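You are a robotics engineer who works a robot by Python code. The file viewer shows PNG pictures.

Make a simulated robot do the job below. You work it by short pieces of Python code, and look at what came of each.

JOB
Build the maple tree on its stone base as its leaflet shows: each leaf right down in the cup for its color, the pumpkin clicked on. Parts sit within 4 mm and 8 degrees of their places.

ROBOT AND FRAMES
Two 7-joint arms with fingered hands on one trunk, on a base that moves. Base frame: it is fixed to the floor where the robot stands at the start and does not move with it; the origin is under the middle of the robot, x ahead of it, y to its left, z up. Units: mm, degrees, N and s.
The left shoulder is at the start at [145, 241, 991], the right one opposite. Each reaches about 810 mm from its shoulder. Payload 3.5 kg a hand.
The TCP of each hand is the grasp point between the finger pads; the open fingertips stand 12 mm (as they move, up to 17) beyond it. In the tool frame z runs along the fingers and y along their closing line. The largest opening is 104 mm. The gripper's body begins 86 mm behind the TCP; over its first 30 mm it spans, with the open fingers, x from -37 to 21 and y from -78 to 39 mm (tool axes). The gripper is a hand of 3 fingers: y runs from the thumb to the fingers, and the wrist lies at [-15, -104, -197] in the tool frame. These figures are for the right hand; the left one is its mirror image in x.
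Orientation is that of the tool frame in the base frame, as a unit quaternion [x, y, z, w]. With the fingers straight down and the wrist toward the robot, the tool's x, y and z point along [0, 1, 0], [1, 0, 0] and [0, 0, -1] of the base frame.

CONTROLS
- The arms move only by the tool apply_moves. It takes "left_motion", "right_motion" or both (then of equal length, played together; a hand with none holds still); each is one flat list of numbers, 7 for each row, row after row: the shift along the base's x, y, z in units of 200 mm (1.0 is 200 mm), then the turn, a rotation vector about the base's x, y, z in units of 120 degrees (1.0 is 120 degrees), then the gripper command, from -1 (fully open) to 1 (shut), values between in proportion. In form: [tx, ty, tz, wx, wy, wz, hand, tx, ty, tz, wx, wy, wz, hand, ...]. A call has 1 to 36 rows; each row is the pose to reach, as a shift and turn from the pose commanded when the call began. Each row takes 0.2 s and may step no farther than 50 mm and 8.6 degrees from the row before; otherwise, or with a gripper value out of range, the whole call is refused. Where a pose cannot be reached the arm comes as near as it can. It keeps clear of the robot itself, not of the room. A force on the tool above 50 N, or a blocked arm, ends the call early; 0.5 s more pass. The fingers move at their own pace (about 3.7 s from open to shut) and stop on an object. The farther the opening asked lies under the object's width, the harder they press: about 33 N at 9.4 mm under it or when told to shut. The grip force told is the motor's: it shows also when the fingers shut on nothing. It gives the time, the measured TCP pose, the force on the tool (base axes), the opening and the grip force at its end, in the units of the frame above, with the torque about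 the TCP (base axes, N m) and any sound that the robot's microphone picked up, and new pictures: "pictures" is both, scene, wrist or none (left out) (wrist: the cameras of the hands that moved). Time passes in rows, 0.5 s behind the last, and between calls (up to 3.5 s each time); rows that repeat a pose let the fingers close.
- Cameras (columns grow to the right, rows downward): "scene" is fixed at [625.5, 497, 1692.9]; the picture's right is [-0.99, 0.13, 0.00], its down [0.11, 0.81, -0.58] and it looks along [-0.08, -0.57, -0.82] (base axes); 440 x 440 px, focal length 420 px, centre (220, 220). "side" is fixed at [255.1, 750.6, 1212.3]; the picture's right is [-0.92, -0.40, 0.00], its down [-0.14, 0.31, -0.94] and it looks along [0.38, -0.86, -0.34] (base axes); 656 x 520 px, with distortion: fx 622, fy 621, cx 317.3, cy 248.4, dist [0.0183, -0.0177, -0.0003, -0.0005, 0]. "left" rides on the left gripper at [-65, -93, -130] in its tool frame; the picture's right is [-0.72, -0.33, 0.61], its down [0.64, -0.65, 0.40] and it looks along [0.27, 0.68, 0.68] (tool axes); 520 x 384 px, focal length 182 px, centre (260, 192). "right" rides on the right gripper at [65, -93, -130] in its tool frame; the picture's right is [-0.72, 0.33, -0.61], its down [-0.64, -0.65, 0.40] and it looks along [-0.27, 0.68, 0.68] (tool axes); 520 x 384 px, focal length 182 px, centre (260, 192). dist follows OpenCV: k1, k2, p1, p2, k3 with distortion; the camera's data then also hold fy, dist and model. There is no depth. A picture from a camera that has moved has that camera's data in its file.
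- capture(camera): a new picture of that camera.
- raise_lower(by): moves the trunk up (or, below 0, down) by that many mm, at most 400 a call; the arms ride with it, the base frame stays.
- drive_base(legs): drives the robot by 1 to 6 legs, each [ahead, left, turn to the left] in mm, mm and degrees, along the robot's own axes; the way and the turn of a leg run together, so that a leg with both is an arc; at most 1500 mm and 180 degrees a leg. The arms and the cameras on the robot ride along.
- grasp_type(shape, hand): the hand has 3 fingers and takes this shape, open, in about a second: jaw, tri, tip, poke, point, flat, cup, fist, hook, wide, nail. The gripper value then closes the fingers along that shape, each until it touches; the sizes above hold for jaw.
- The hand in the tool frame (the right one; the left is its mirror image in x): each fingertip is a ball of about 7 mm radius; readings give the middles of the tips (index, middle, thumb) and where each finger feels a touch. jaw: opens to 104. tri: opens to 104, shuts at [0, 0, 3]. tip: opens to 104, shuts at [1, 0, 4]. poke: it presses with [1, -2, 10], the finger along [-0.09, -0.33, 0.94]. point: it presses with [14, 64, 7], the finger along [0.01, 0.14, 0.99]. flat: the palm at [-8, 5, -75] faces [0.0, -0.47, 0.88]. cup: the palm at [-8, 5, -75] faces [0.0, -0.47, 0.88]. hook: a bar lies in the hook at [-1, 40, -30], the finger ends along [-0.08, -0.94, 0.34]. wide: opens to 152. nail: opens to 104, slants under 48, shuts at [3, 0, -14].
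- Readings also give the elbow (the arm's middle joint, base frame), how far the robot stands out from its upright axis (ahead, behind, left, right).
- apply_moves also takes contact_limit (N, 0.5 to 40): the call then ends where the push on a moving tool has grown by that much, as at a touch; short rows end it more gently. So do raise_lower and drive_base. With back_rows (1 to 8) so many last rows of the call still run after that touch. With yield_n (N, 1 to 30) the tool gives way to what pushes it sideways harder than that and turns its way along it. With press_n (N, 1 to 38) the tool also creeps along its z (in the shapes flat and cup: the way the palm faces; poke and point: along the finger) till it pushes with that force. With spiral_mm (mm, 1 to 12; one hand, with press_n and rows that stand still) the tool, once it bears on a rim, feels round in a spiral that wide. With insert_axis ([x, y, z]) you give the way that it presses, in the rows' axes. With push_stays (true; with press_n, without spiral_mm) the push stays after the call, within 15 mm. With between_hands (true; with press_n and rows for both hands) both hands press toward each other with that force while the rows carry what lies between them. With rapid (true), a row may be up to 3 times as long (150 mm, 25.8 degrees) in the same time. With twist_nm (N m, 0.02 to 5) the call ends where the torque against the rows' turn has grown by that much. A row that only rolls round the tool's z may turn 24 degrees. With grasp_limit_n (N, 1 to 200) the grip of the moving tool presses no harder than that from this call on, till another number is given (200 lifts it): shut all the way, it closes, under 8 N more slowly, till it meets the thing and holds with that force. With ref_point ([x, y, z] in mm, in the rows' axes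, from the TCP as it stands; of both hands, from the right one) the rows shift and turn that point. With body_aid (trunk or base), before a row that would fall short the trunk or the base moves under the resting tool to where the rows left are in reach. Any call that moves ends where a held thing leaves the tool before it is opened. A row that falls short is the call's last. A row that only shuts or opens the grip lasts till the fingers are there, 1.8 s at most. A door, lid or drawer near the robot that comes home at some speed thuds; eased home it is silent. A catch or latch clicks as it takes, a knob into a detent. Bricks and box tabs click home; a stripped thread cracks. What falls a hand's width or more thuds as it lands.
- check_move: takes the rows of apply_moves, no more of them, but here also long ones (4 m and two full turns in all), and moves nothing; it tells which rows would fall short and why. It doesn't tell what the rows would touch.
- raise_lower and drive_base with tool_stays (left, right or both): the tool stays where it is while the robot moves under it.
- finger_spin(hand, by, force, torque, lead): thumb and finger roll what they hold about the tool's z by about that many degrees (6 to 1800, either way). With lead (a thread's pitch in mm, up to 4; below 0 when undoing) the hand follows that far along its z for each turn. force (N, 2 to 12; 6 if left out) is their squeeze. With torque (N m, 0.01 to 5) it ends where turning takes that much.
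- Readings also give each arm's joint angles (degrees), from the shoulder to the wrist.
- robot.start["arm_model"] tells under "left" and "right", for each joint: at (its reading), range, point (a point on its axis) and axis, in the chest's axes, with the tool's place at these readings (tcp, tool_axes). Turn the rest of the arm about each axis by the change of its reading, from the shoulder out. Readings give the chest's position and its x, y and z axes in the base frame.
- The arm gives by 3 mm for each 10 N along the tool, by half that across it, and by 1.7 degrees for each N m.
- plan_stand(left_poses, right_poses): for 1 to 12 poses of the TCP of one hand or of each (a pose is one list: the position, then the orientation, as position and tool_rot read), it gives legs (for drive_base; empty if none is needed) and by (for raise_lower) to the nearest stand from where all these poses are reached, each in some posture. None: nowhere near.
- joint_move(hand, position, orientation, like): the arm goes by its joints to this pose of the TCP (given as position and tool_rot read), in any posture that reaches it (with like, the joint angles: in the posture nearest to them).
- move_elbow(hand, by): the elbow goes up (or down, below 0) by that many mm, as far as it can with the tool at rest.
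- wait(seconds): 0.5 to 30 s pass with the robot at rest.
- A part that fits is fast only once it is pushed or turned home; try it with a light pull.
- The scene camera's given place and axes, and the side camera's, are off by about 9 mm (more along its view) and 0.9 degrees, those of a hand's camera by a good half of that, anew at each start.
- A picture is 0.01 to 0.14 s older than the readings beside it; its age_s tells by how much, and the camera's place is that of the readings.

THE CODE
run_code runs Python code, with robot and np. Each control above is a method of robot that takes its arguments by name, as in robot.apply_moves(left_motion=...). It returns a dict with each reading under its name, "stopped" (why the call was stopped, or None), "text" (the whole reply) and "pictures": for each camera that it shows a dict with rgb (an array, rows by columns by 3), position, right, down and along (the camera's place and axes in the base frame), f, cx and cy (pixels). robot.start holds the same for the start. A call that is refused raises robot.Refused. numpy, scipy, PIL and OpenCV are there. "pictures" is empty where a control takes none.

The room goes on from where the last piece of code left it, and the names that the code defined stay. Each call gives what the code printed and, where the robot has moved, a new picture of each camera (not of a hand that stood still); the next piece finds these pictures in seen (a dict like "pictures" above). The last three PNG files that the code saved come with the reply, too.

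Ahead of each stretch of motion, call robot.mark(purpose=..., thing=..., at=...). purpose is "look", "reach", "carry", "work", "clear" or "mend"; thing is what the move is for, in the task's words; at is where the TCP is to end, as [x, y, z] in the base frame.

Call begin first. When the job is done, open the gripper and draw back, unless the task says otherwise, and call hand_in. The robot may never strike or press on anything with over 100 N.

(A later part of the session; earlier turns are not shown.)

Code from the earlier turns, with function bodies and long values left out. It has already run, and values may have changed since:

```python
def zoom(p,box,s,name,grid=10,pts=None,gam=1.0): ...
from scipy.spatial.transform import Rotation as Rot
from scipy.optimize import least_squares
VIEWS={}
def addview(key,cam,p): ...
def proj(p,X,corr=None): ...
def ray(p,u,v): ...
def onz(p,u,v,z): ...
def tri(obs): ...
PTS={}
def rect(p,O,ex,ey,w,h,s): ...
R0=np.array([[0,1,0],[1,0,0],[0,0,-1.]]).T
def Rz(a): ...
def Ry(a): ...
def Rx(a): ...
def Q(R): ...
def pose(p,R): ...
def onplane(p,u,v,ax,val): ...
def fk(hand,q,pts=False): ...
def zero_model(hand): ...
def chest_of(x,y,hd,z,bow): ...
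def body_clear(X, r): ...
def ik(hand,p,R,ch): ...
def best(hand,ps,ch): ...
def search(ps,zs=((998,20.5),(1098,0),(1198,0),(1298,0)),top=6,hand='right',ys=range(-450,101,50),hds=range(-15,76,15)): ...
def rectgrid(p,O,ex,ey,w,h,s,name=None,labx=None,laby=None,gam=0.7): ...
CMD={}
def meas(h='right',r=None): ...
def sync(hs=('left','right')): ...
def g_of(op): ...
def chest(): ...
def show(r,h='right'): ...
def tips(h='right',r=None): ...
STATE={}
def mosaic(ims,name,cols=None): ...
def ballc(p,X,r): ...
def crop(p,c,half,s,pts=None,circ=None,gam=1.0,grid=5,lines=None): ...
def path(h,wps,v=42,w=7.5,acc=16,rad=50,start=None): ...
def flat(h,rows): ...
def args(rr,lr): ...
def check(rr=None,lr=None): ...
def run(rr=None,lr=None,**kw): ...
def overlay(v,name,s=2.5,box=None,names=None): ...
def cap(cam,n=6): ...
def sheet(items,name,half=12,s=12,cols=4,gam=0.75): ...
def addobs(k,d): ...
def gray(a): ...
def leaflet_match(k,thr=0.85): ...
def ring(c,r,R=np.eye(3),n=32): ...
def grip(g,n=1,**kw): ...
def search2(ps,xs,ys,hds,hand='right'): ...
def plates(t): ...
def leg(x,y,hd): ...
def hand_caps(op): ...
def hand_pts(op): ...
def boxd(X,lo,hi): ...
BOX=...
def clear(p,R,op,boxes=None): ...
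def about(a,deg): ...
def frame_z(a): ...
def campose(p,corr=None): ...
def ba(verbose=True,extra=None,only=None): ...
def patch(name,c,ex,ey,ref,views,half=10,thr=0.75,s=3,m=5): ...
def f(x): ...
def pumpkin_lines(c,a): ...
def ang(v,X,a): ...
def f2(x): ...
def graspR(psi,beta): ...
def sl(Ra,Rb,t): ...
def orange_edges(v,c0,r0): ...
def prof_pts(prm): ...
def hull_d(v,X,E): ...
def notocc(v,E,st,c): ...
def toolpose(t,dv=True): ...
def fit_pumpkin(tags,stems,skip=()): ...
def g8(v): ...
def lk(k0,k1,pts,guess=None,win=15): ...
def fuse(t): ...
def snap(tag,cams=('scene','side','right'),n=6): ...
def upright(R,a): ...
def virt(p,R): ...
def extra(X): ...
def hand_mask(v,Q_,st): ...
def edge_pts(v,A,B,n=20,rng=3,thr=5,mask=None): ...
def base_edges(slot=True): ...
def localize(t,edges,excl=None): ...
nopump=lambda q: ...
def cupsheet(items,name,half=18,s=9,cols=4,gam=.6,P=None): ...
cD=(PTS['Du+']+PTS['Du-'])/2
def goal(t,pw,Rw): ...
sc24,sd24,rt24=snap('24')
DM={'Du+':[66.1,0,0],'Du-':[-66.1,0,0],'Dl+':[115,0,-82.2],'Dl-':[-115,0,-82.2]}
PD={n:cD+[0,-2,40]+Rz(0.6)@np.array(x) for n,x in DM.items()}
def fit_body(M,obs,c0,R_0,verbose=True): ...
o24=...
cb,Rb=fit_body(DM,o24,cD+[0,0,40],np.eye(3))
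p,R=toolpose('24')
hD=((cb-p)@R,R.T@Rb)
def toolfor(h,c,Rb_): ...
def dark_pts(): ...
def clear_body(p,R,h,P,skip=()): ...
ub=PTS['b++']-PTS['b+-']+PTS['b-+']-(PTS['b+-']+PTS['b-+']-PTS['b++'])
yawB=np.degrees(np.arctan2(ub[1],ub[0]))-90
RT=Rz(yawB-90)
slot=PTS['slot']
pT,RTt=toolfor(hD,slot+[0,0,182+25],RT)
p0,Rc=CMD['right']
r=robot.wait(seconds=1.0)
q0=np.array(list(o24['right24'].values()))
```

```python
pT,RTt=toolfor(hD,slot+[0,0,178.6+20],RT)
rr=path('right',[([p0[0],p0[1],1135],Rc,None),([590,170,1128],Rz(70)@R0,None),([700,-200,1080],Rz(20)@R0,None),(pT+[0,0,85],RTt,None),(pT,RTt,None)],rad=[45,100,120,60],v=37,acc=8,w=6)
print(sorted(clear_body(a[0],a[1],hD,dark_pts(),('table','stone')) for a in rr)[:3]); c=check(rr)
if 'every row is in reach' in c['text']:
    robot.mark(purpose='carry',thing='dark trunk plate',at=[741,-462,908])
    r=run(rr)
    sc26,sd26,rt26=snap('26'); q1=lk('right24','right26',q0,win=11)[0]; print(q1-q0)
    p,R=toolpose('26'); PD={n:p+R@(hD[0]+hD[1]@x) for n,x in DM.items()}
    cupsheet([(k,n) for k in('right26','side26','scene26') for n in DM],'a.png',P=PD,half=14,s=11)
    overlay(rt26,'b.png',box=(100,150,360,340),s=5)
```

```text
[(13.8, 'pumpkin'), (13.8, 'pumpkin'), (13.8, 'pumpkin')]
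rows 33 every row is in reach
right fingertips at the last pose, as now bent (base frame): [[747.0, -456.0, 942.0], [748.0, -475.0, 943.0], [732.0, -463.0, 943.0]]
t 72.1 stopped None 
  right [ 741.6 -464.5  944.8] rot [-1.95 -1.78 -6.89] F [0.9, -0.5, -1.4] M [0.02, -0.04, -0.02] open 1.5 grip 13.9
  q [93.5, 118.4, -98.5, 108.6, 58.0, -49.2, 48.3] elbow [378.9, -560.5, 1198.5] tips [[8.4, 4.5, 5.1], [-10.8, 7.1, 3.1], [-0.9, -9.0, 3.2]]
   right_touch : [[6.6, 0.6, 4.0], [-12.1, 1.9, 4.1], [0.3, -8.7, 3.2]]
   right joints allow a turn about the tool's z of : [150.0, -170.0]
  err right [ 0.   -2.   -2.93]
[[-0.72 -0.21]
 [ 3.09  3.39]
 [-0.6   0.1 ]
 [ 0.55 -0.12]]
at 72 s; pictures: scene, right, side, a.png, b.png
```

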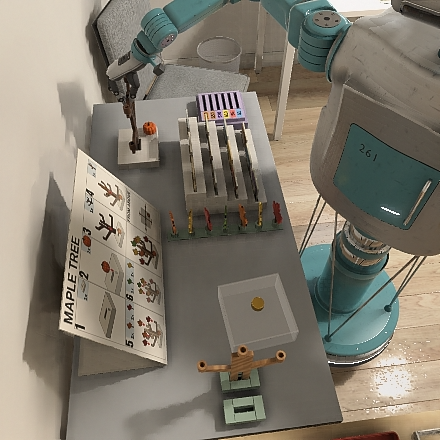

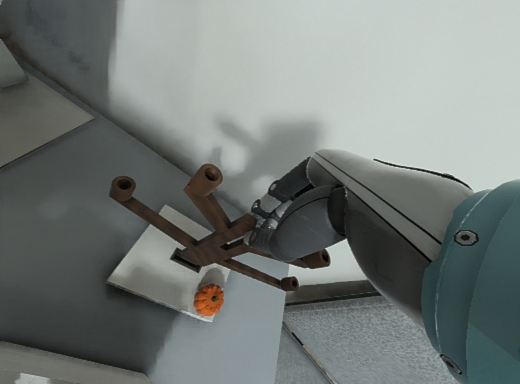

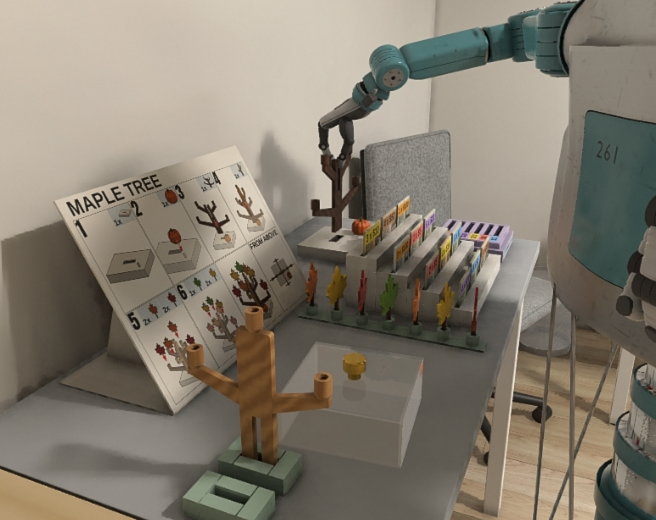

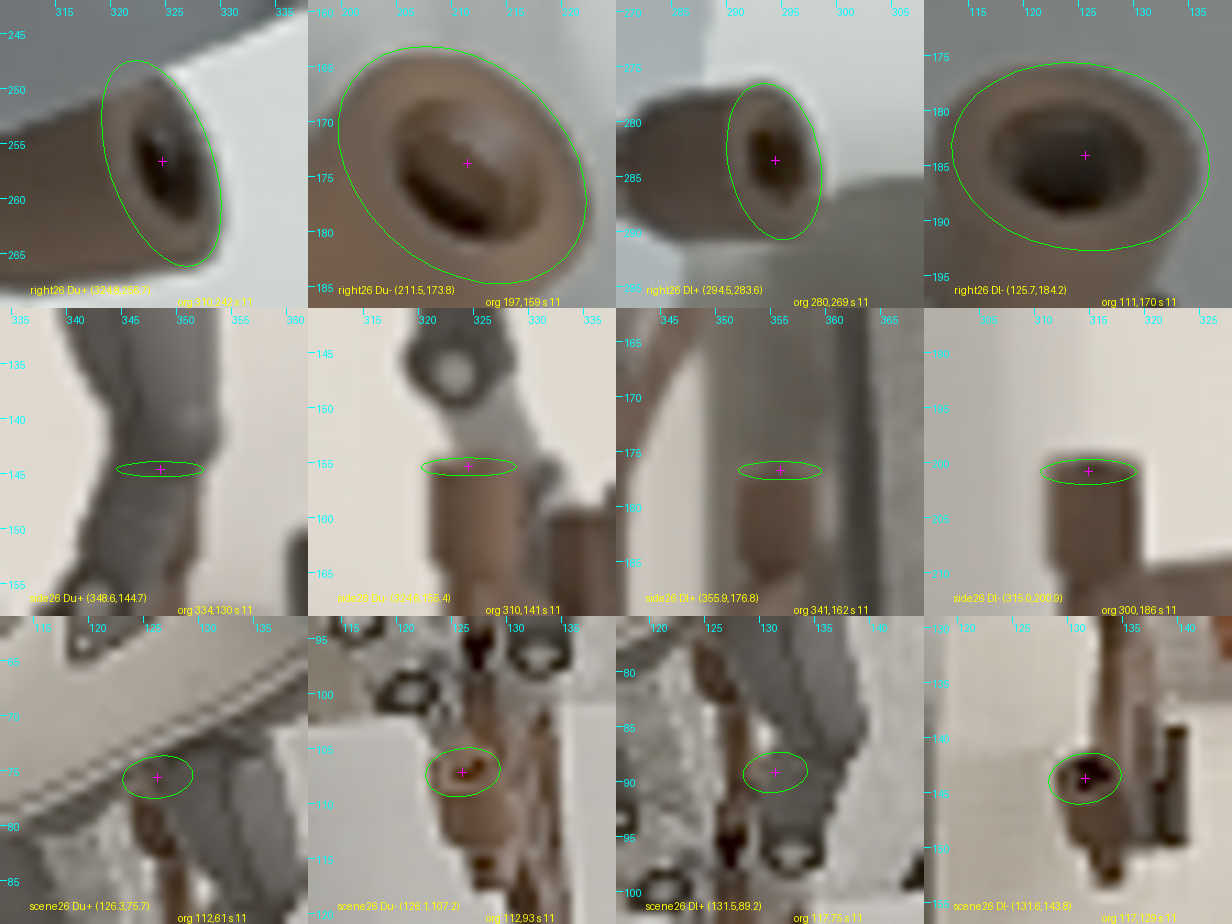

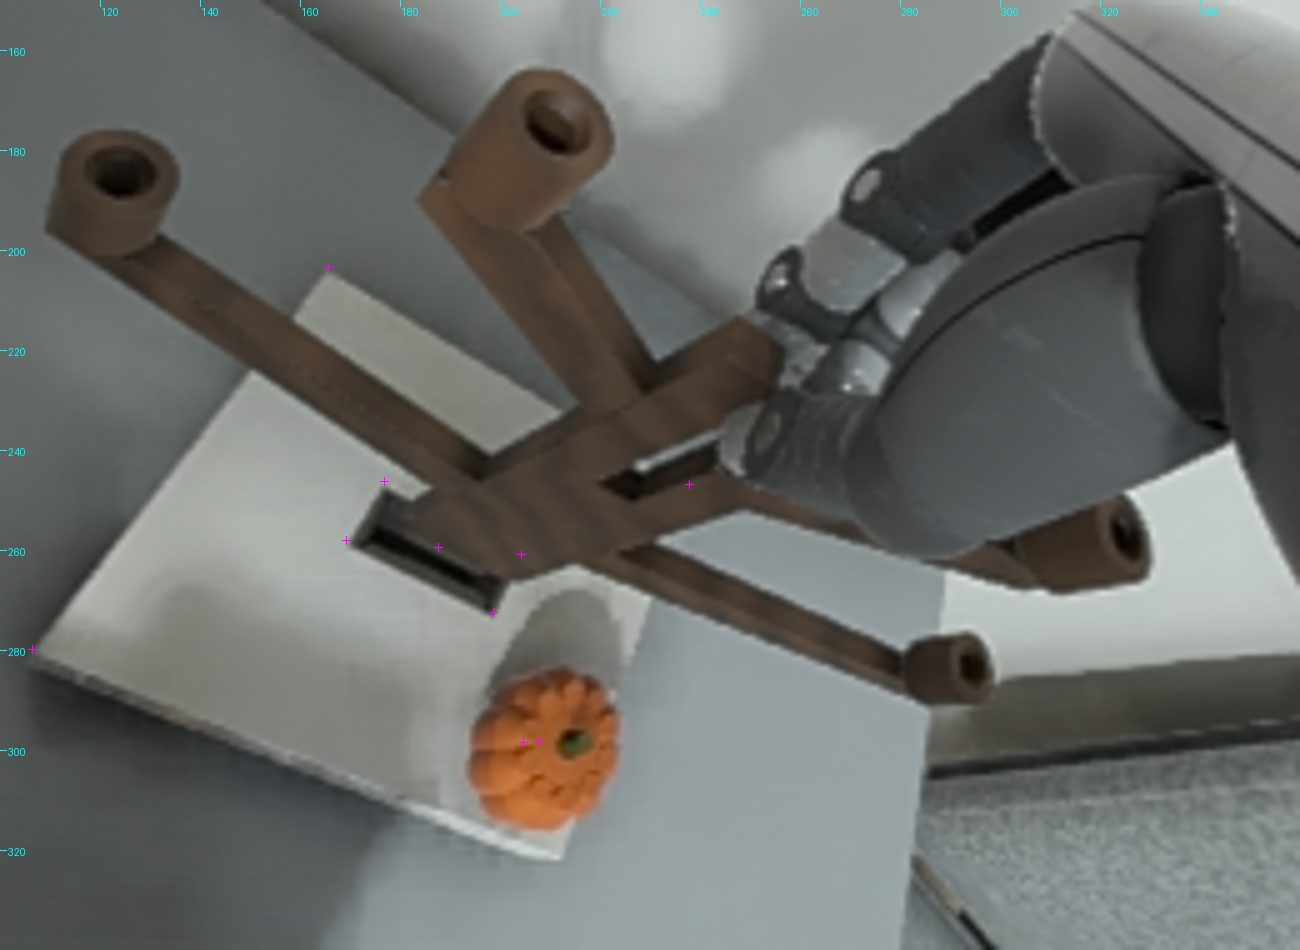

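```python
addobs('right26',{'b++':(165.8,203.9),'b-+':(106.3,280.3),'s++':(177.3,247.3),'s-+':(170,258.8),'s--':(198.9,273.3)})
addobs('right22',{'Ltop':(265.0,300.3),'Du-':(215.5,168.4),'Dl+':(296.0,290.8),'Dl-':(138.6,176.1)})
ba(True,extra,only=['slot','b++','b-+','b+-']); slot=PTS['slot']
p,R=localize('26',base_edges())
o26={'right26':{'Du+':(325.3,257.7),'Du-':(211.7,174.0),'Dl+':(294.9,283.7),'Dl-':(124.6,184.1)}}
cw,Rw=fit_body(DM,o26,p+R@hD[0],R@hD[1]); print('foot-slot',cw-178.6*Rw[:,2]-slot)
o26.update({'side26':{'Du-':(325.2,155.1),'Dl+':(355.5,176.9),'Dl-':(315.5,200.6)},'scene26':{'Du-':(126.4,107.2),'Dl-':(131.8,143.5)}})
cb,Rb=fit_body(DM,o26,p+R@hD[0],R@hD[1]); print('foot-slot',cb-178.6*Rb[:,2]-slot)
def dark_lines(c,R):
    L=[]
    for y in(-5,5): L.append([c+R@[x,y,z] for x,z in((20,-18),(20,-176),(18,-178.6),(-18,-178.6),(-20,-176),(-20,-18),(-8,-18),(-5.3,-23),(-5.3,-88),(5.3,-88),(5.3,-23),(8,-18),(20,-18))])
    return L
SL=[[PTS[n] for n in('s++','s+-','s--','s-+','s++')]]
mosaic([crop(v,proj(v,slot+[0,0,dz]),h,s,lines=dark_lines(cb,Rb)+SL,gam=.7) for v,h,s,dz in((rt26,45,8,70),(sd26,45,8,80))],'a.png')
```

```text
b++ [ 800.09 -388.26  777.67] sd [0.64 0.5  0.57] {}
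b+- [ 798.   -538.16  777.72] sd [0.76 0.66 0.6 ] {}
b-+ [ 680.07 -386.15  777.58] sd [0.47 0.45 0.58] {}
slot [ 738.88 -462.21  777.64] sd [0.54 0.45 0.57] {}
pegtop [ 700.32 -511.88  788.69] sd [0.59 0.57 0.89] {'right0': (1.2, 0.4)}
pstem [421.18 -36.68 787.97] sd [0.37 0.42 0.62] {'side0': (-0.1, 1.1)}
lfBL [695.21 202.59 754.4 ] sd [0.61 0.57 0.71] {'right2': (0.9, 0.2)}
n2far [ 471.94 -469.38  843.36] sd [0.96 1.12 1.2 ] {'scene6': (0.0, -0.8)}
scene [ 9.43 -2.02 10.    0.08 -0.08  0.1 ] [1.13 0.97 0.93 0.06 0.07 0.06]
side [-4.52  0.78  5.29  0.3   0.37  0.48] [0.61 0.65 0.88 0.04 0.04 0.05]
left [10.33  0.62 -3.9   0.63 -0.01  0.09] [0.79 0.8  0.63 0.09 0.1  0.07]
right [ 2.04 -1.48 -5.09  0.04 -0.43  0.47] [0.4  0.43 0.38 0.07 0.07 0.05]
{'right14': [0.11, 0.49, -0.07, -0.06, 0.02, -0.02], 'right21': [-0.12, -0.1, 0.12, 0.01, -0.01, -0.01], 'right22': [-0.05, -0.21, 0.0, 0.01, 0.01, 0.01], 'right26': [-0.15, -0.25, 0.11, 0.04, -0.02, 0.01]}
loc 26 95 [-0.06 -0.88  0.69  0.03 -0.   -0.01] med res 0.24
body [ 738.88 -463.01  974.15] euler zyx [-90.55   0.03   0.29] res [ 0.3 -0.2 -0.1  0.1 -0.3  0.1  0.1 -0.1]
foot-slot [ 0.91 -0.72 17.92]
body [ 738.78 -463.09  974.06] euler zyx [-90.48   0.05   0.29] res [ 0.2 -0.1 -0.2  0.4 -0.3  0.1 -0.1  0.2 -0.5 -0.2 -0.1 -0.2 -0.6 -0.3 -0.3 -0.3 -0.2  0.1]
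foot-slot [ 0.8  -0.74 17.82]
at 72 s; pictures: a.png
```

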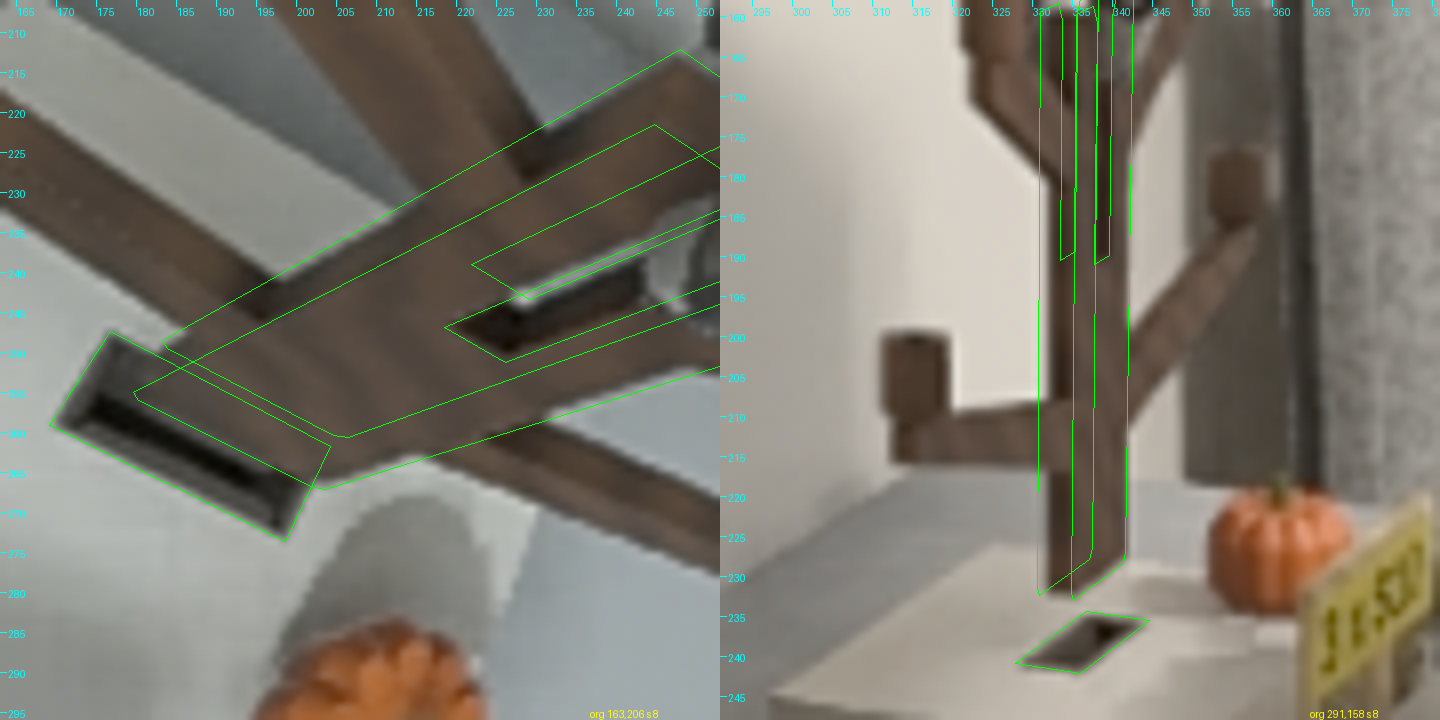

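```python
robot.mark(purpose='carry',thing='dark trunk plate',at=[741.3,-463.5,907])
p0,Rc=CMD['right']; d=np.array([-.3,.7,0]); R1=Rz(-.25)@Rc
rows=[(p0+d+[0,0,-z],R1,1.0) for z in(4,9,14,18,22,26,30,33,35,37,39,41,43,45)]
r=run(rows,contact_limit=6)
sc27,sd27,rt27=snap('27'); p,R=localize('27',base_edges()); p26,R26=toolpose('26'); hD=((cb-p26)@R26,R26.T@Rb)
c,Rr=p+R@hD[0],R@hD[1]; print('foot-slot',c-178.6*Rr[:,2]-slot)
PD={n:c+Rr@x for n,x in DM.items()}
cupsheet([(k,n) for k in('right27','side27') for n in DM],'b.png',P=PD,half=14,s=11)
mosaic([crop(v,proj(v,slot+[0,0,dz]),h,s,lines=dark_lines(c,Rr)+SL,gam=.7) for v,h,s,dz in((rt27,45,8,50),(sd27,45,8,70))],'a.png')
```

```text
t 75.5 stopped stopped in row 14 (right hand): the force on the tool changed by as much as was asked; the commanded pose now lies on the row's line, as far along as the tool got 
  right [ 742.5 -461.1  907.3] rot [-1.86 -1.86 -7.38] F [-0.5, -0.1, 0.8] M [-0.02, 0.01, 0.0] open 2.0 grip 14.5
  q [94.9, 116.4, -106.4, 106.9, 51.7, -44.4, 54.4] elbow [387.2, -558.2, 1188.2] tips [[8.4, 4.5, 5.1], [-10.8, 7.1, 3.1], [-0.9, -9.0, 3.2]]
   right_touch : [[7.1, -0.6, 4.6], [-12.4, 1.8, 4.5], [-1.5, -7.8, 3.0]]
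   right joints allow a turn about the tool's z of : [160.0, -20.0]
   stopped in row 14 (right hand) : the force on the tool changed by as much as was asked; the commanded pose now lies on the row's line, as far along as the tool got
  err right [1.2  0.7  4.57]
loc 27 92 [-0.23  0.32  3.6  -0.   -0.   -0.02] med res 0.564
foot-slot [  2.77   0.55 -22.42]
at 75 s; pictures: scene, right, side, b.png, a.png
```

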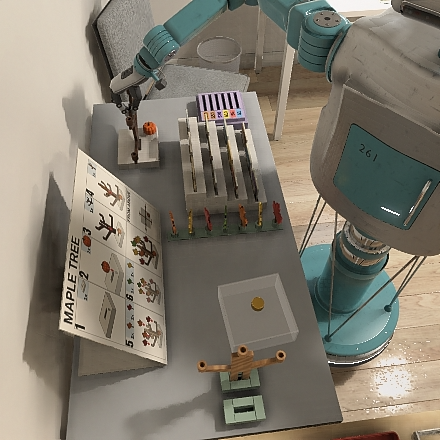

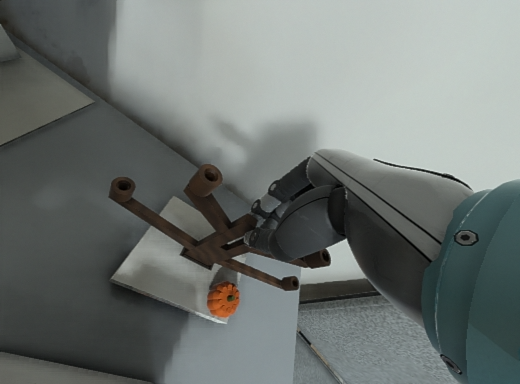

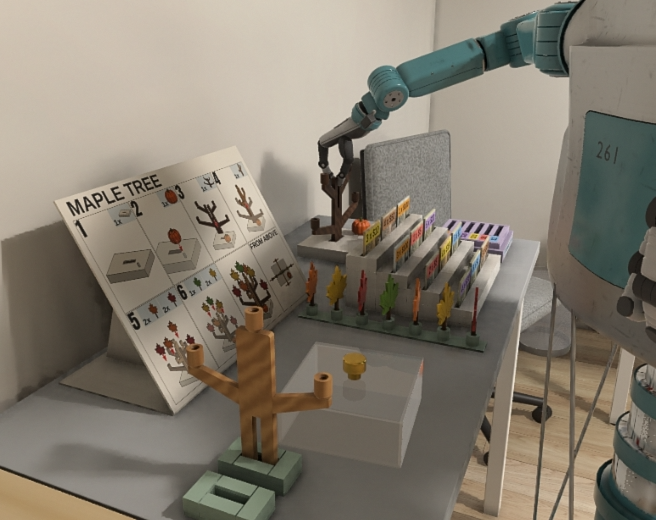

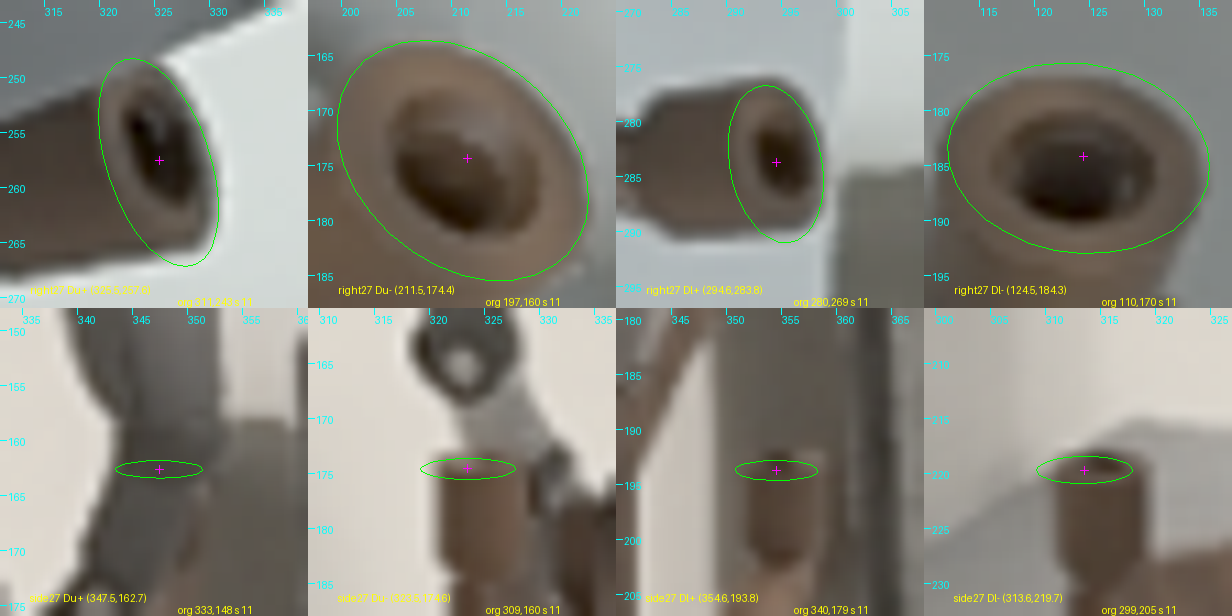

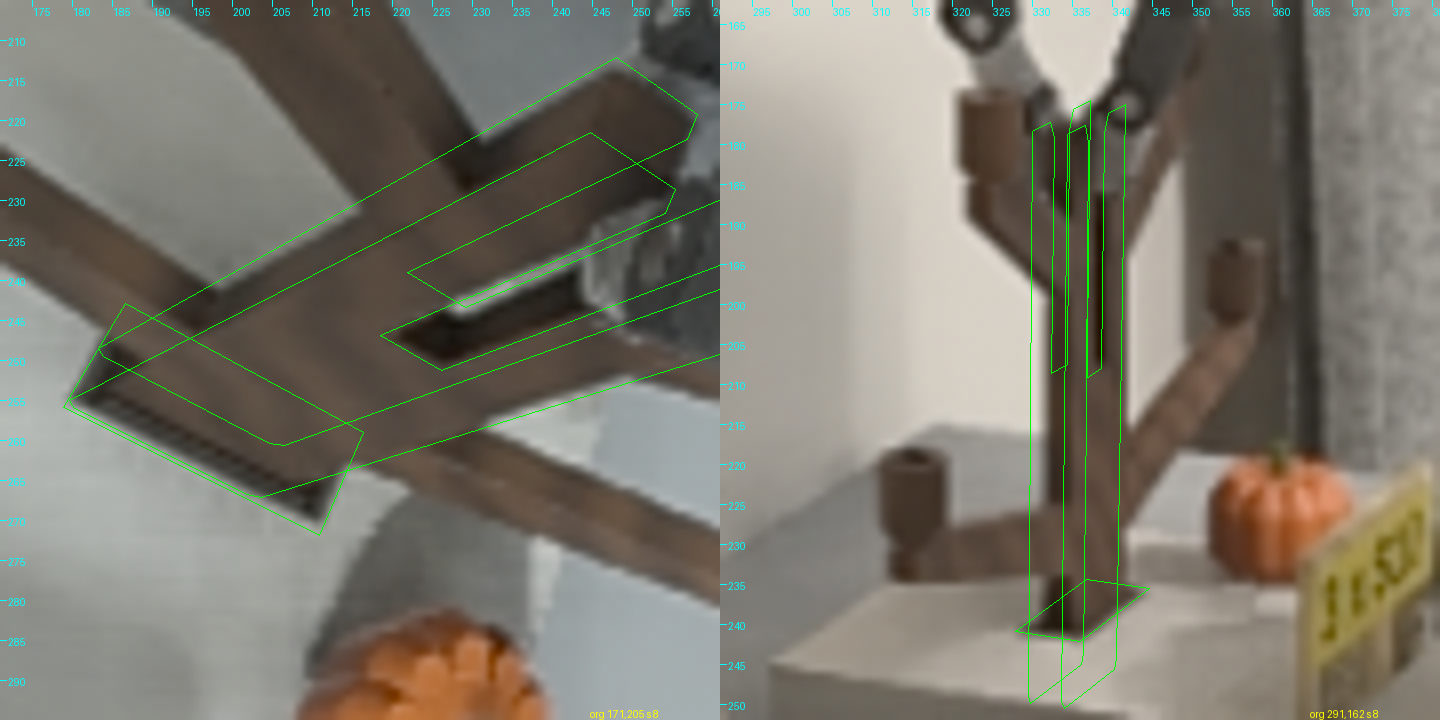

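```python
VIEWS['right27']['dv']=np.zeros(6)
robot.mark(purpose='work',thing='dark trunk plate',at=[742,-462,906])
p0,Rc=CMD['right']; Rc=R1; CMD['right']=(p0,Rc)
r=run([(p0,Rc,1.0)]*5,press_n=10)
sd28,rt28=snap('28',('side','right'))
print(lk('side27','side28',[(315.3,219.2),(355.5,193.2),(325,174)],win=11)[0]-[(315.3,219.2),(355.5,193.2),(325,174)])
```

```text
t 76.7 stopped None 
  right [ 742.4 -461.5  906. ] rot [-1.78 -1.95 -7.38] F [-0.4, -0.7, 10.1] M [0.0, 0.04, 0.02] open 2.0 grip 14.0
  q [94.8, 116.2, -106.8, 106.7, 51.3, -43.9, 54.8] elbow [387.2, -558.2, 1188.2] tips [[8.4, 4.5, 5.1], [-10.8, 7.1, 3.1], [-1.4, -9.1, 2.1]]
   left_mean force : [0.13, -0.03, 0.05]
   right_mean force : [0.5, -0.79, 6.94]
   right_touch : [[6.6, -0.2, 2.8], [-11.5, 1.7, 3.6], [-1.4, -8.0, 2.0]]
   right joints allow a turn about the tool's z of : [160.0, -20.0]
  err right [-0.1 -0.4 -1.3]
[[ 0.04  0.01]
 [-0.11  0.69]
 [-0.24  0.16]]
at 77 s; pictures: scene, side
```

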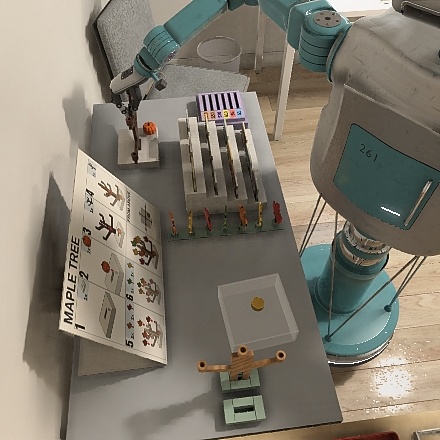

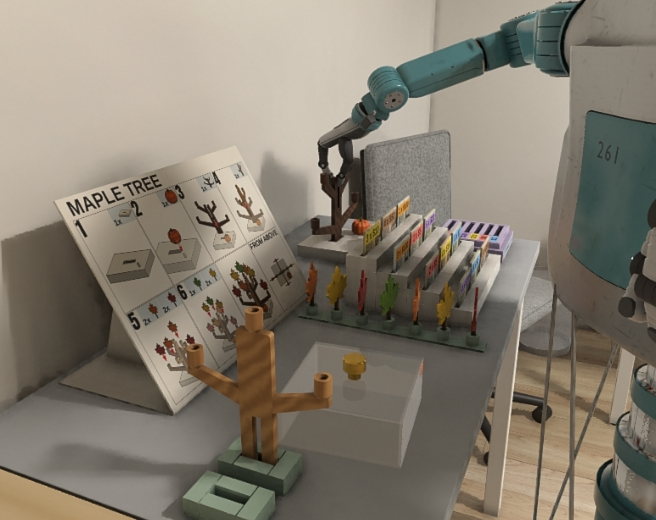

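```python
robot.mark(purpose='clear',thing='dark trunk plate',at=[742,-462,990])
p0,Rc=CMD['right']; p1=p0+[0,0,4]
r=run([(p1,Rc,1.0),(p1,Rc,g_of(24))]); CMD['right']=(meas()[0],Rc)
sc29,sd29,rt29=snap('29')
cT=slot+[0,0,178.6-20]; PD={n:cT+RT@x for n,x in DM.items()}
cupsheet([(k,n) for k in('right29','side29','scene29') for n in DM],'b.png',P=PD,half=14,s=11)
sheet([('right29',n) for n in['b++','b-+','s-+','s--']],'a.png',half=12,s=12)
```

```text
t 78.1 stopped None 
  right [ 741.1 -461.9  905.8] rot [-1.78 -1.78 -7.38] F [-0.9, -0.6, -0.5] M [0.02, -0.01, -0.01] open 23.2 grip 0.0
  q [94.6, 116.4, -106.5, 106.9, 51.6, -44.1, 54.6] elbow [387.2, -558.2, 1188.2] tips [[6.6, 18.8, 3.5], [-11.2, 19.2, 5.0], [0.5, -19.7, 2.6]]
   right joints allow a turn about the tool's z of : [160.0, -20.0]
  err right [-1.3 -0.4 -4.2]
at 78 s; pictures: scene, right, side, b.png, a.png
```

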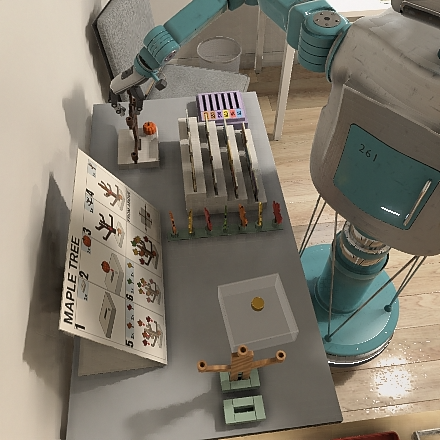

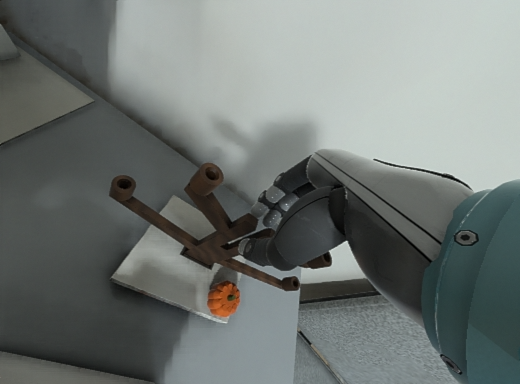

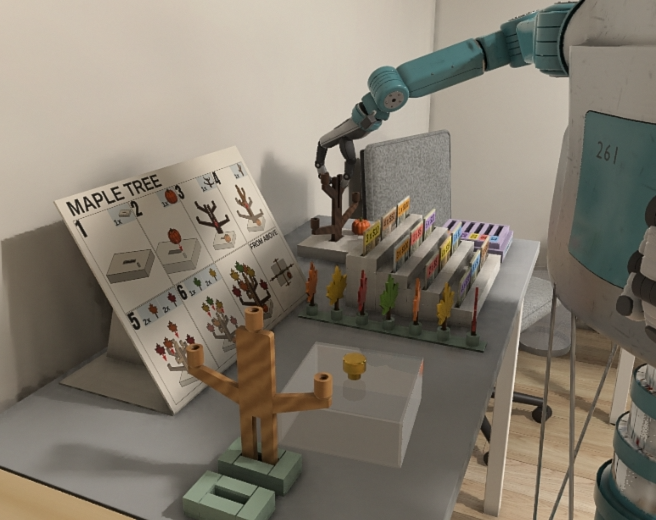

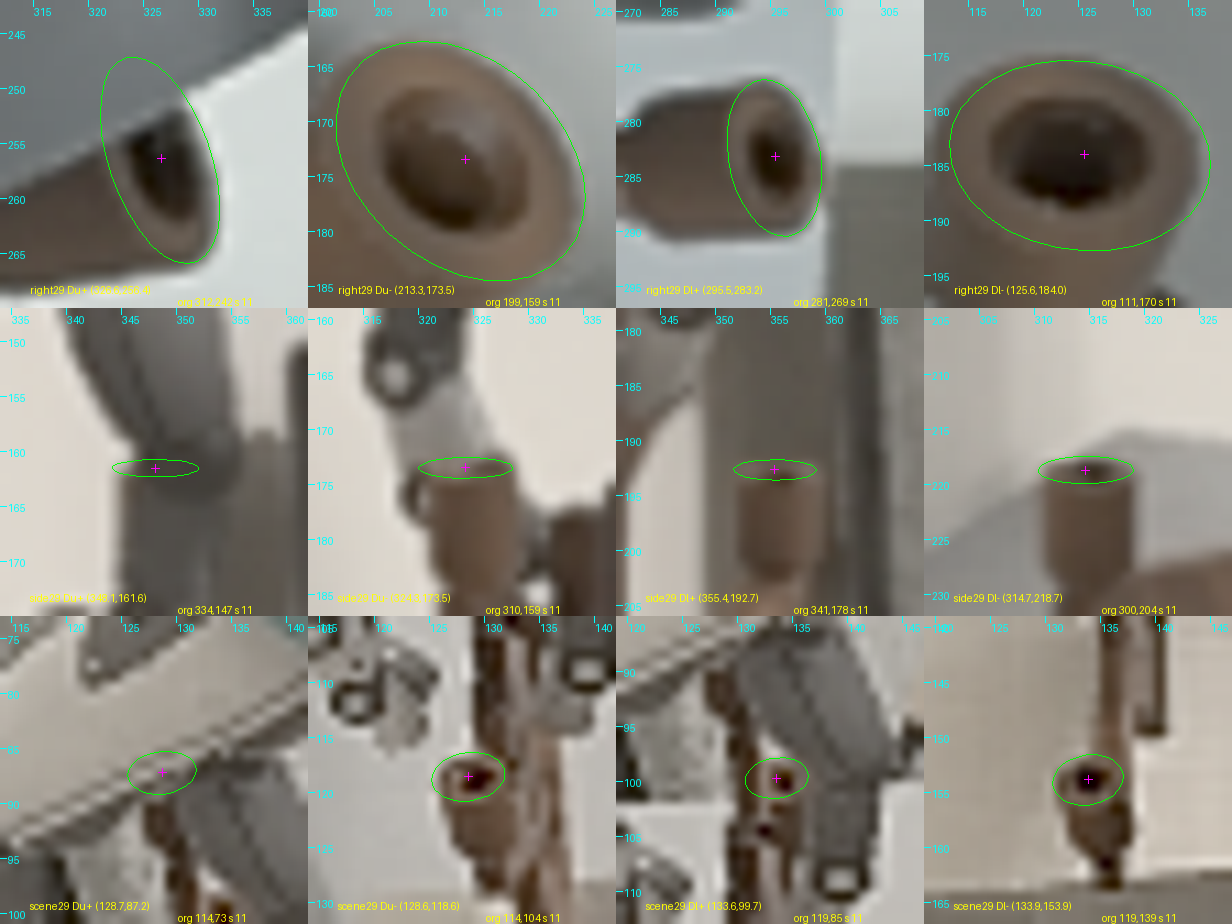

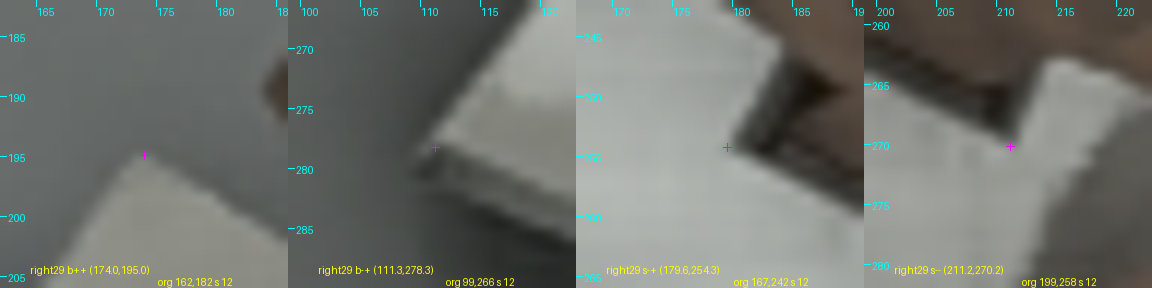

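```python
addobs('right29',{'b++':(173.7,194.4),'b-+':(110.9,278.0),'s-+':(179.6,254.3),'s--':(211.4,270.3)})
cL=PTS['Ltop'].copy(); uL=PTS['L+']-PTS['L-']; yawL=np.degrees(np.arctan2(uL[1],uL[0])); print(yawL,(PTS['L+']+PTS['L-'])/2,cL,np.linalg.norm(uL))
LM={'Ltop':[0,0,0],'L+':[75.05,0,-57.95],'L-':[-75.05,0,-57.95]}
p0,Rc=CMD['right']
def to_light(RL,pre,ya,x2,z2): return [(p0+[0,0,85],R0,None),([x2,-280,z2],Rz(ya)@R0,None),([660,-60,1000],sl(Rz(ya)@R0,RL,.6),None),(pre+[5,-30,35],RL,None),(pre,RL,None)]
for tilt in(0,12,20):
  RL=Rz(yawL)@Ry(-tilt)@Rz(90)@R0; pL=cL+[0,0,-33]; pre=pL+[0,0,62]; pE=slot+[0,0,160]
  for ya,x2,z2 in((10,720,990),(25,720,990)):
    for yb in(90,60):
      wp=to_light(RL,pre,ya,x2,z2)+[(pL,RL,None),(pL+[0,0,130],RL,None),([660,-100,1105],Rz(yb-90)@RL,None),(pE+[0,0,185],RL,None),(pE,RL,None)]
      rr=path('right',wp,rad=[40,100,100,30,1,1,50,100,10],v=75,w=13,acc=200)
      print(tilt,ya,yb,len(rr),robot.check_move(**args(rr,None))['text'].split('\n')[0][:170])
```

```text
-0.9835039332659973 [543.46 255.22 889.64] [543.76 255.16 947.66] 150.11790553330025
0 10 90 27 every row is in reach
0 10 60 27 every row is in reach
0 25 90 27 every row is in reach
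0 25 60 27 every row is in reach
12 10 90 27 every row is in reach
12 10 60 27 every row is in reach
12 25 90 27 every row is in reach
12 25 60 27 every row is in reach
20 10 90 27 every row is in reach
20 10 60 27 every row is in reach
20 25 90 27 every row is in reach
20 25 60 27 every row is in reach
at 78 s; pictures: scene, side
```

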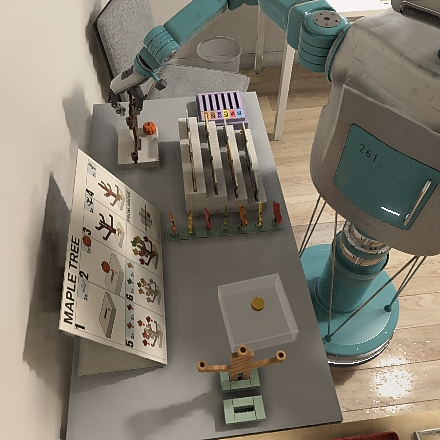

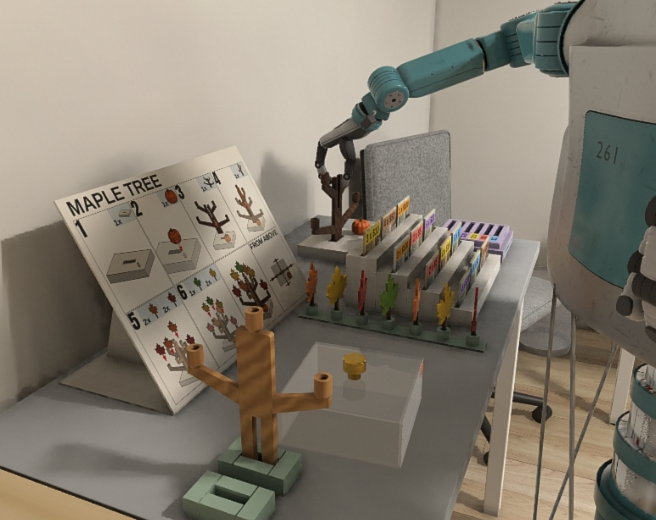

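```python
p,R=toolpose('26')
L=[ring(p+R@[0,-1.5,z],8.5,R) for z in(-12,-35)]
mosaic([crop(sd26,proj(sd26,p+R@[0,0,-20]),26,14,lines=L,circ=ballc(sd26,tips('right',STATE['26']),7),gam=.6),crop(rt26,proj(rt26,p+R@[0,0,-20]),40,9,lines=L,gam=.6)],'a.png')
for k in('lcup','ltrunk','larm'): print(BOX[k])
BOX['dtop']=([730,-538,777],[748,-386,937]); BOX['dlow']=([729,-587,777],[749,-337,855])
RL=Rz(yawL+90)@R0; pre=cL+[0,0,30]
rr=path('right',to_light(RL,pre,18,715,990),rad=[35,100,100,30],v=46); print(sorted(clear(a[0],a[1],26)[0] for a in rr[3:])[:3]); 
rr=[(a,b,g_of(26)) for a,b,_ in rr]; c=check(rr); print(np.array([a[0] for a in rr[:6]]))
if 'every row is in reach' in c['text']:
    robot.mark(purpose='reach',thing='light trunk plate',at=[543,255,913])
    r=run([(a,b,g_of(28)) for a,b,_ in rr])
    sc30,sd30,rt30=snap('30')
    cupsheet([('right30',n) for n in LM]+[('side30','Ltop')],'b.png')
    cupsheet([(k,n) for k in('side30','scene30') for n in DM],'c.png',P=PD,half=10,s=15)
```

```text
([534, 247, 920], [552, 265, 948])
([522, 251, 752], [564, 261, 925])
([458, 246, 752], [627, 266, 890])
[(20.1, 'lcup', 0), (24.8, 'lcup', 0), (41.8, 'lcup', 0)]
rows 22 every row is in reach
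right fingertips at the last pose, as now bent (base frame): [[539.0, 274.0, 974.0], [556.0, 274.0, 974.0], [544.0, 235.0, 975.0]]
[[ 741.1  -461.9   914.35]
 [ 741.1  -461.9   938.38]
 [ 740.41 -457.11  976.97]
 [ 734.64 -416.85  990.6 ]
 [ 728.21 -372.04  990.4 ]
 [ 721.2  -327.3   990.48]]
t 82.9 stopped None 
  right [544.3 255.7 978.6] rot [ 0.09 -0.09 88.97] F [-0.4, 0.4, 0.8] M [0.0, -0.01, 0.02] open 27.0 grip 0.0
  q [92.8, 15.9, -85.8, 76.3, 78.2, -55.0, 10.8] elbow [569.5, -129.2, 1172.1] tips [[6.1, 20.5, 3.9], [-12.3, 21.0, 3.6], [0.5, -21.3, 3.0]]
   right joints allow a turn about the tool's z of : [110.0, -50.0]
  err right [0.54 0.54 0.94]
at 83 s; pictures: scene, right, side, a.png, b.png, c.png
```

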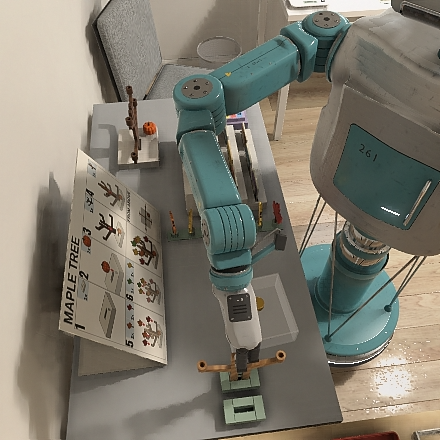

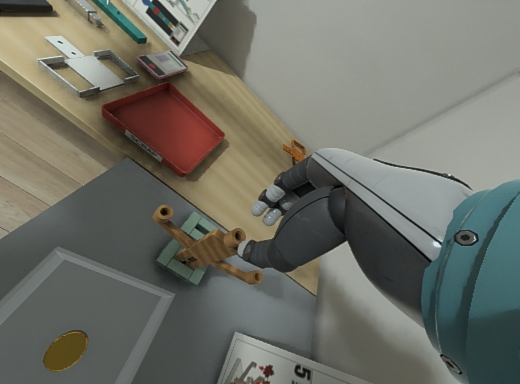

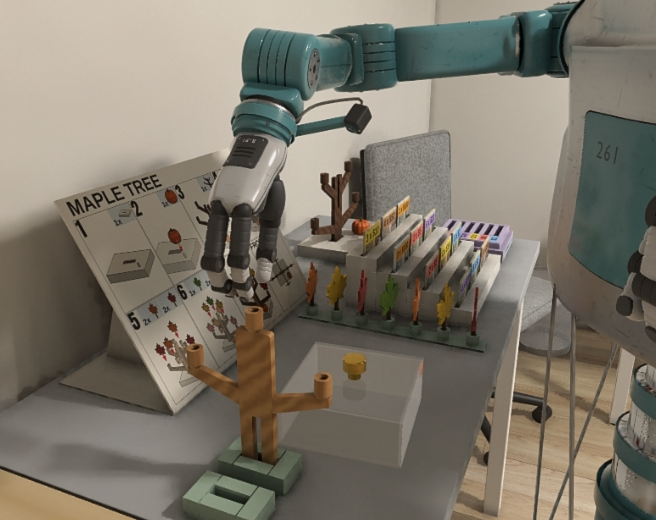

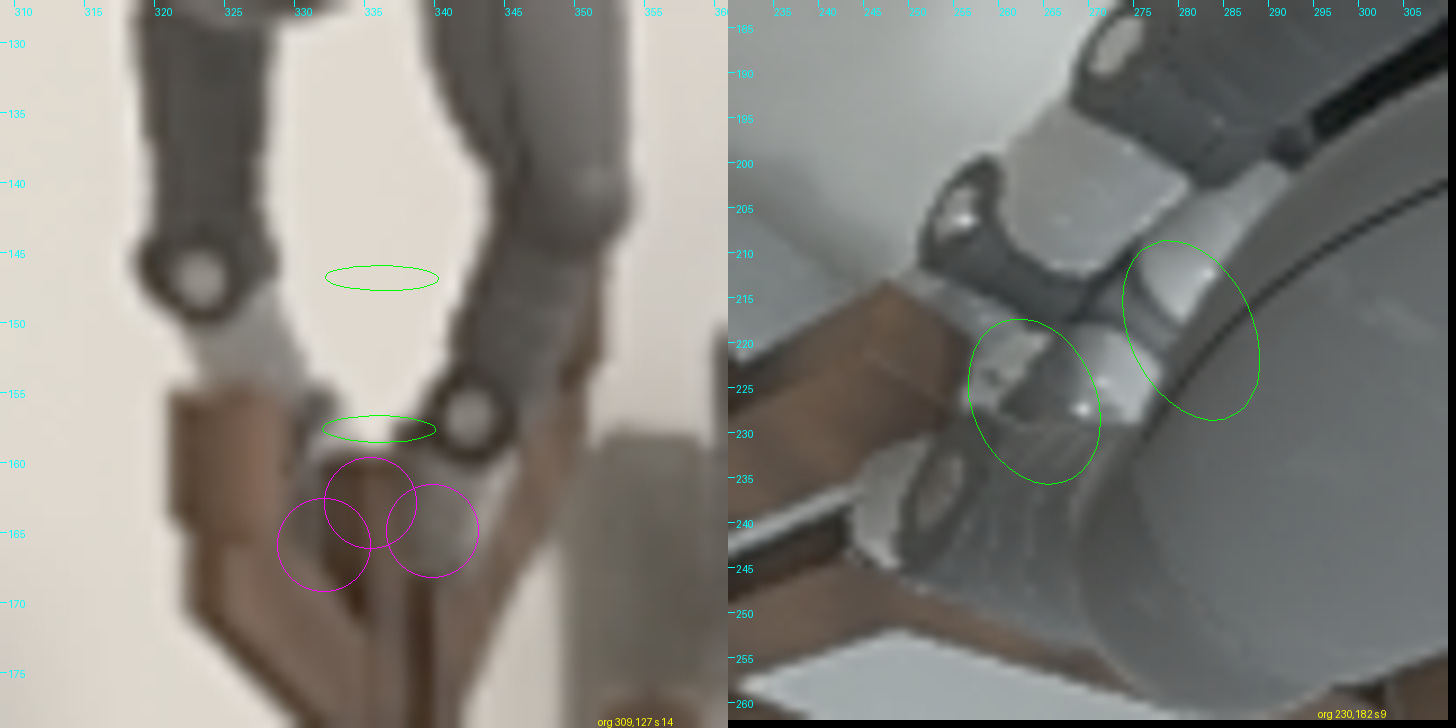

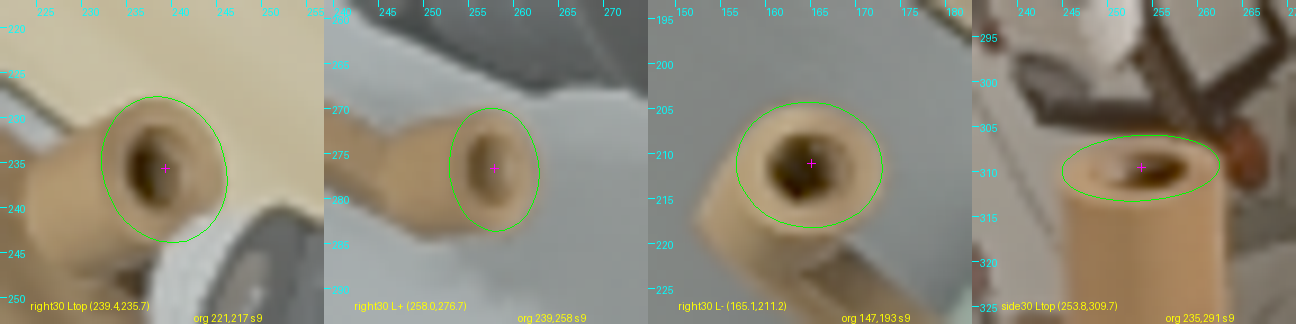

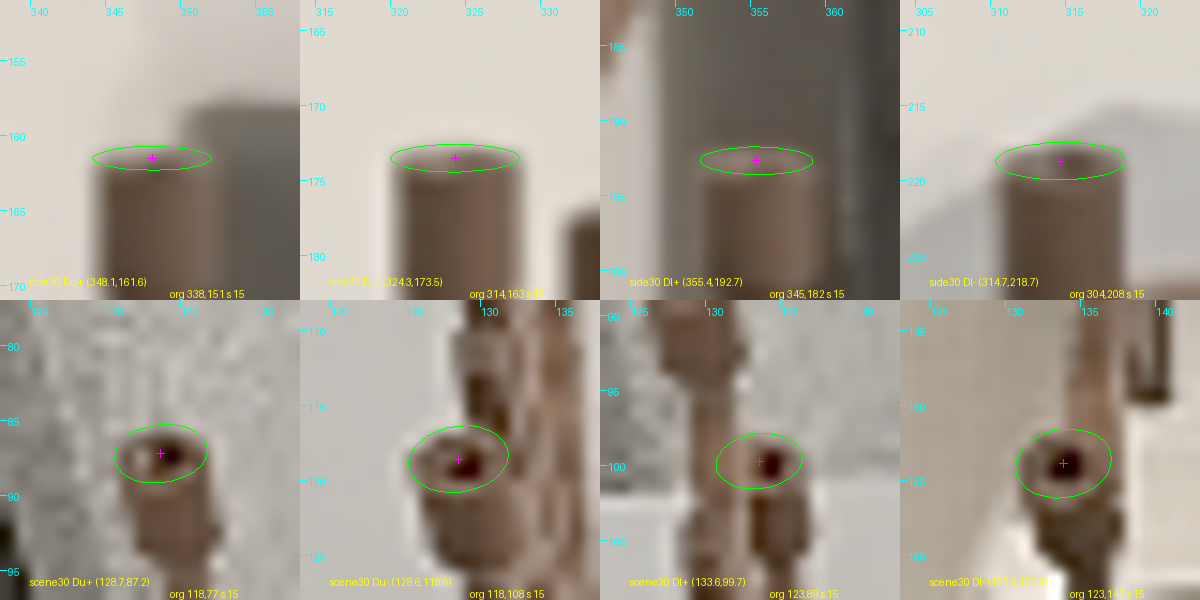

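```python
pg,Rg=goal('30',[542.8,255.7,910.8],RL)
robot.mark(purpose='reach',thing='light trunk plate',at=[542.8,255.7,910.8])
rr=path('right',[(pg+[0,0,18],Rg,g_of(28)),(pg,Rg,g_of(20))],v=22,acc=8)
r=run(rr)
sd31,rt31=snap('31',('side','right'))
if np.abs(r['right_contact_force']).max()<2 and 'right_touch' not in r:
    r=grip(1.0,3,grasp_limit_n=14)
sc32,sd32,rt32=snap('32')
cupsheet([(k,n) for k in('right31','right32','side32') for n in LM],'a.png',cols=3)
```

```text
t 84.6 stopped None 
  right [542.3 255.9 910.8] rot [ 0.   -0.18 88.97] F [0.6, -0.3, -0.1] M [0.03, 0.01, 0.0] open 22.8 grip 2.9
  q [86.7, 14.7, -89.7, 73.6, 73.9, -47.9, 10.7] elbow [559.3, -128.0, 1139.4] tips [[5.8, 13.9, 2.8], [-11.4, 17.2, 3.6], [0.5, -13.0, 1.2]]
   right joints allow a turn about the tool's z of : [110.0, -50.0]
  err right [ 0.51 -0.15  0.45]
t 87.0 stopped None 
  right [542.2 255.8 910.8] rot [ 0.18 -0.18 88.97] F [-0.2, -0.9, -0.4] M [-0.01, 0.03, -0.02] open 2.8 grip 14.1
  q [86.7, 14.7, -89.6, 73.6, 73.9, -47.9, 10.8] elbow [559.3, -128.0, 1139.4] tips [[6.5, 5.7, 3.9], [-11.0, 7.1, 4.5], [0.3, -12.0, 3.3]]
   left_mean force : [0.07, 0.2, 0.02]
   right_mean force : [0.01, -0.04, 0.09]
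   right_touch : [[6.2, 2.9, 4.0], [-12.0, 1.3, 3.7], [0.3, -6.8, 3.0]]
   right joints allow a turn about the tool's z of : [110.0, -50.0]
  err right [ 0.41 -0.25  0.45]
at 87 s; pictures: scene, right, side, a.png
```

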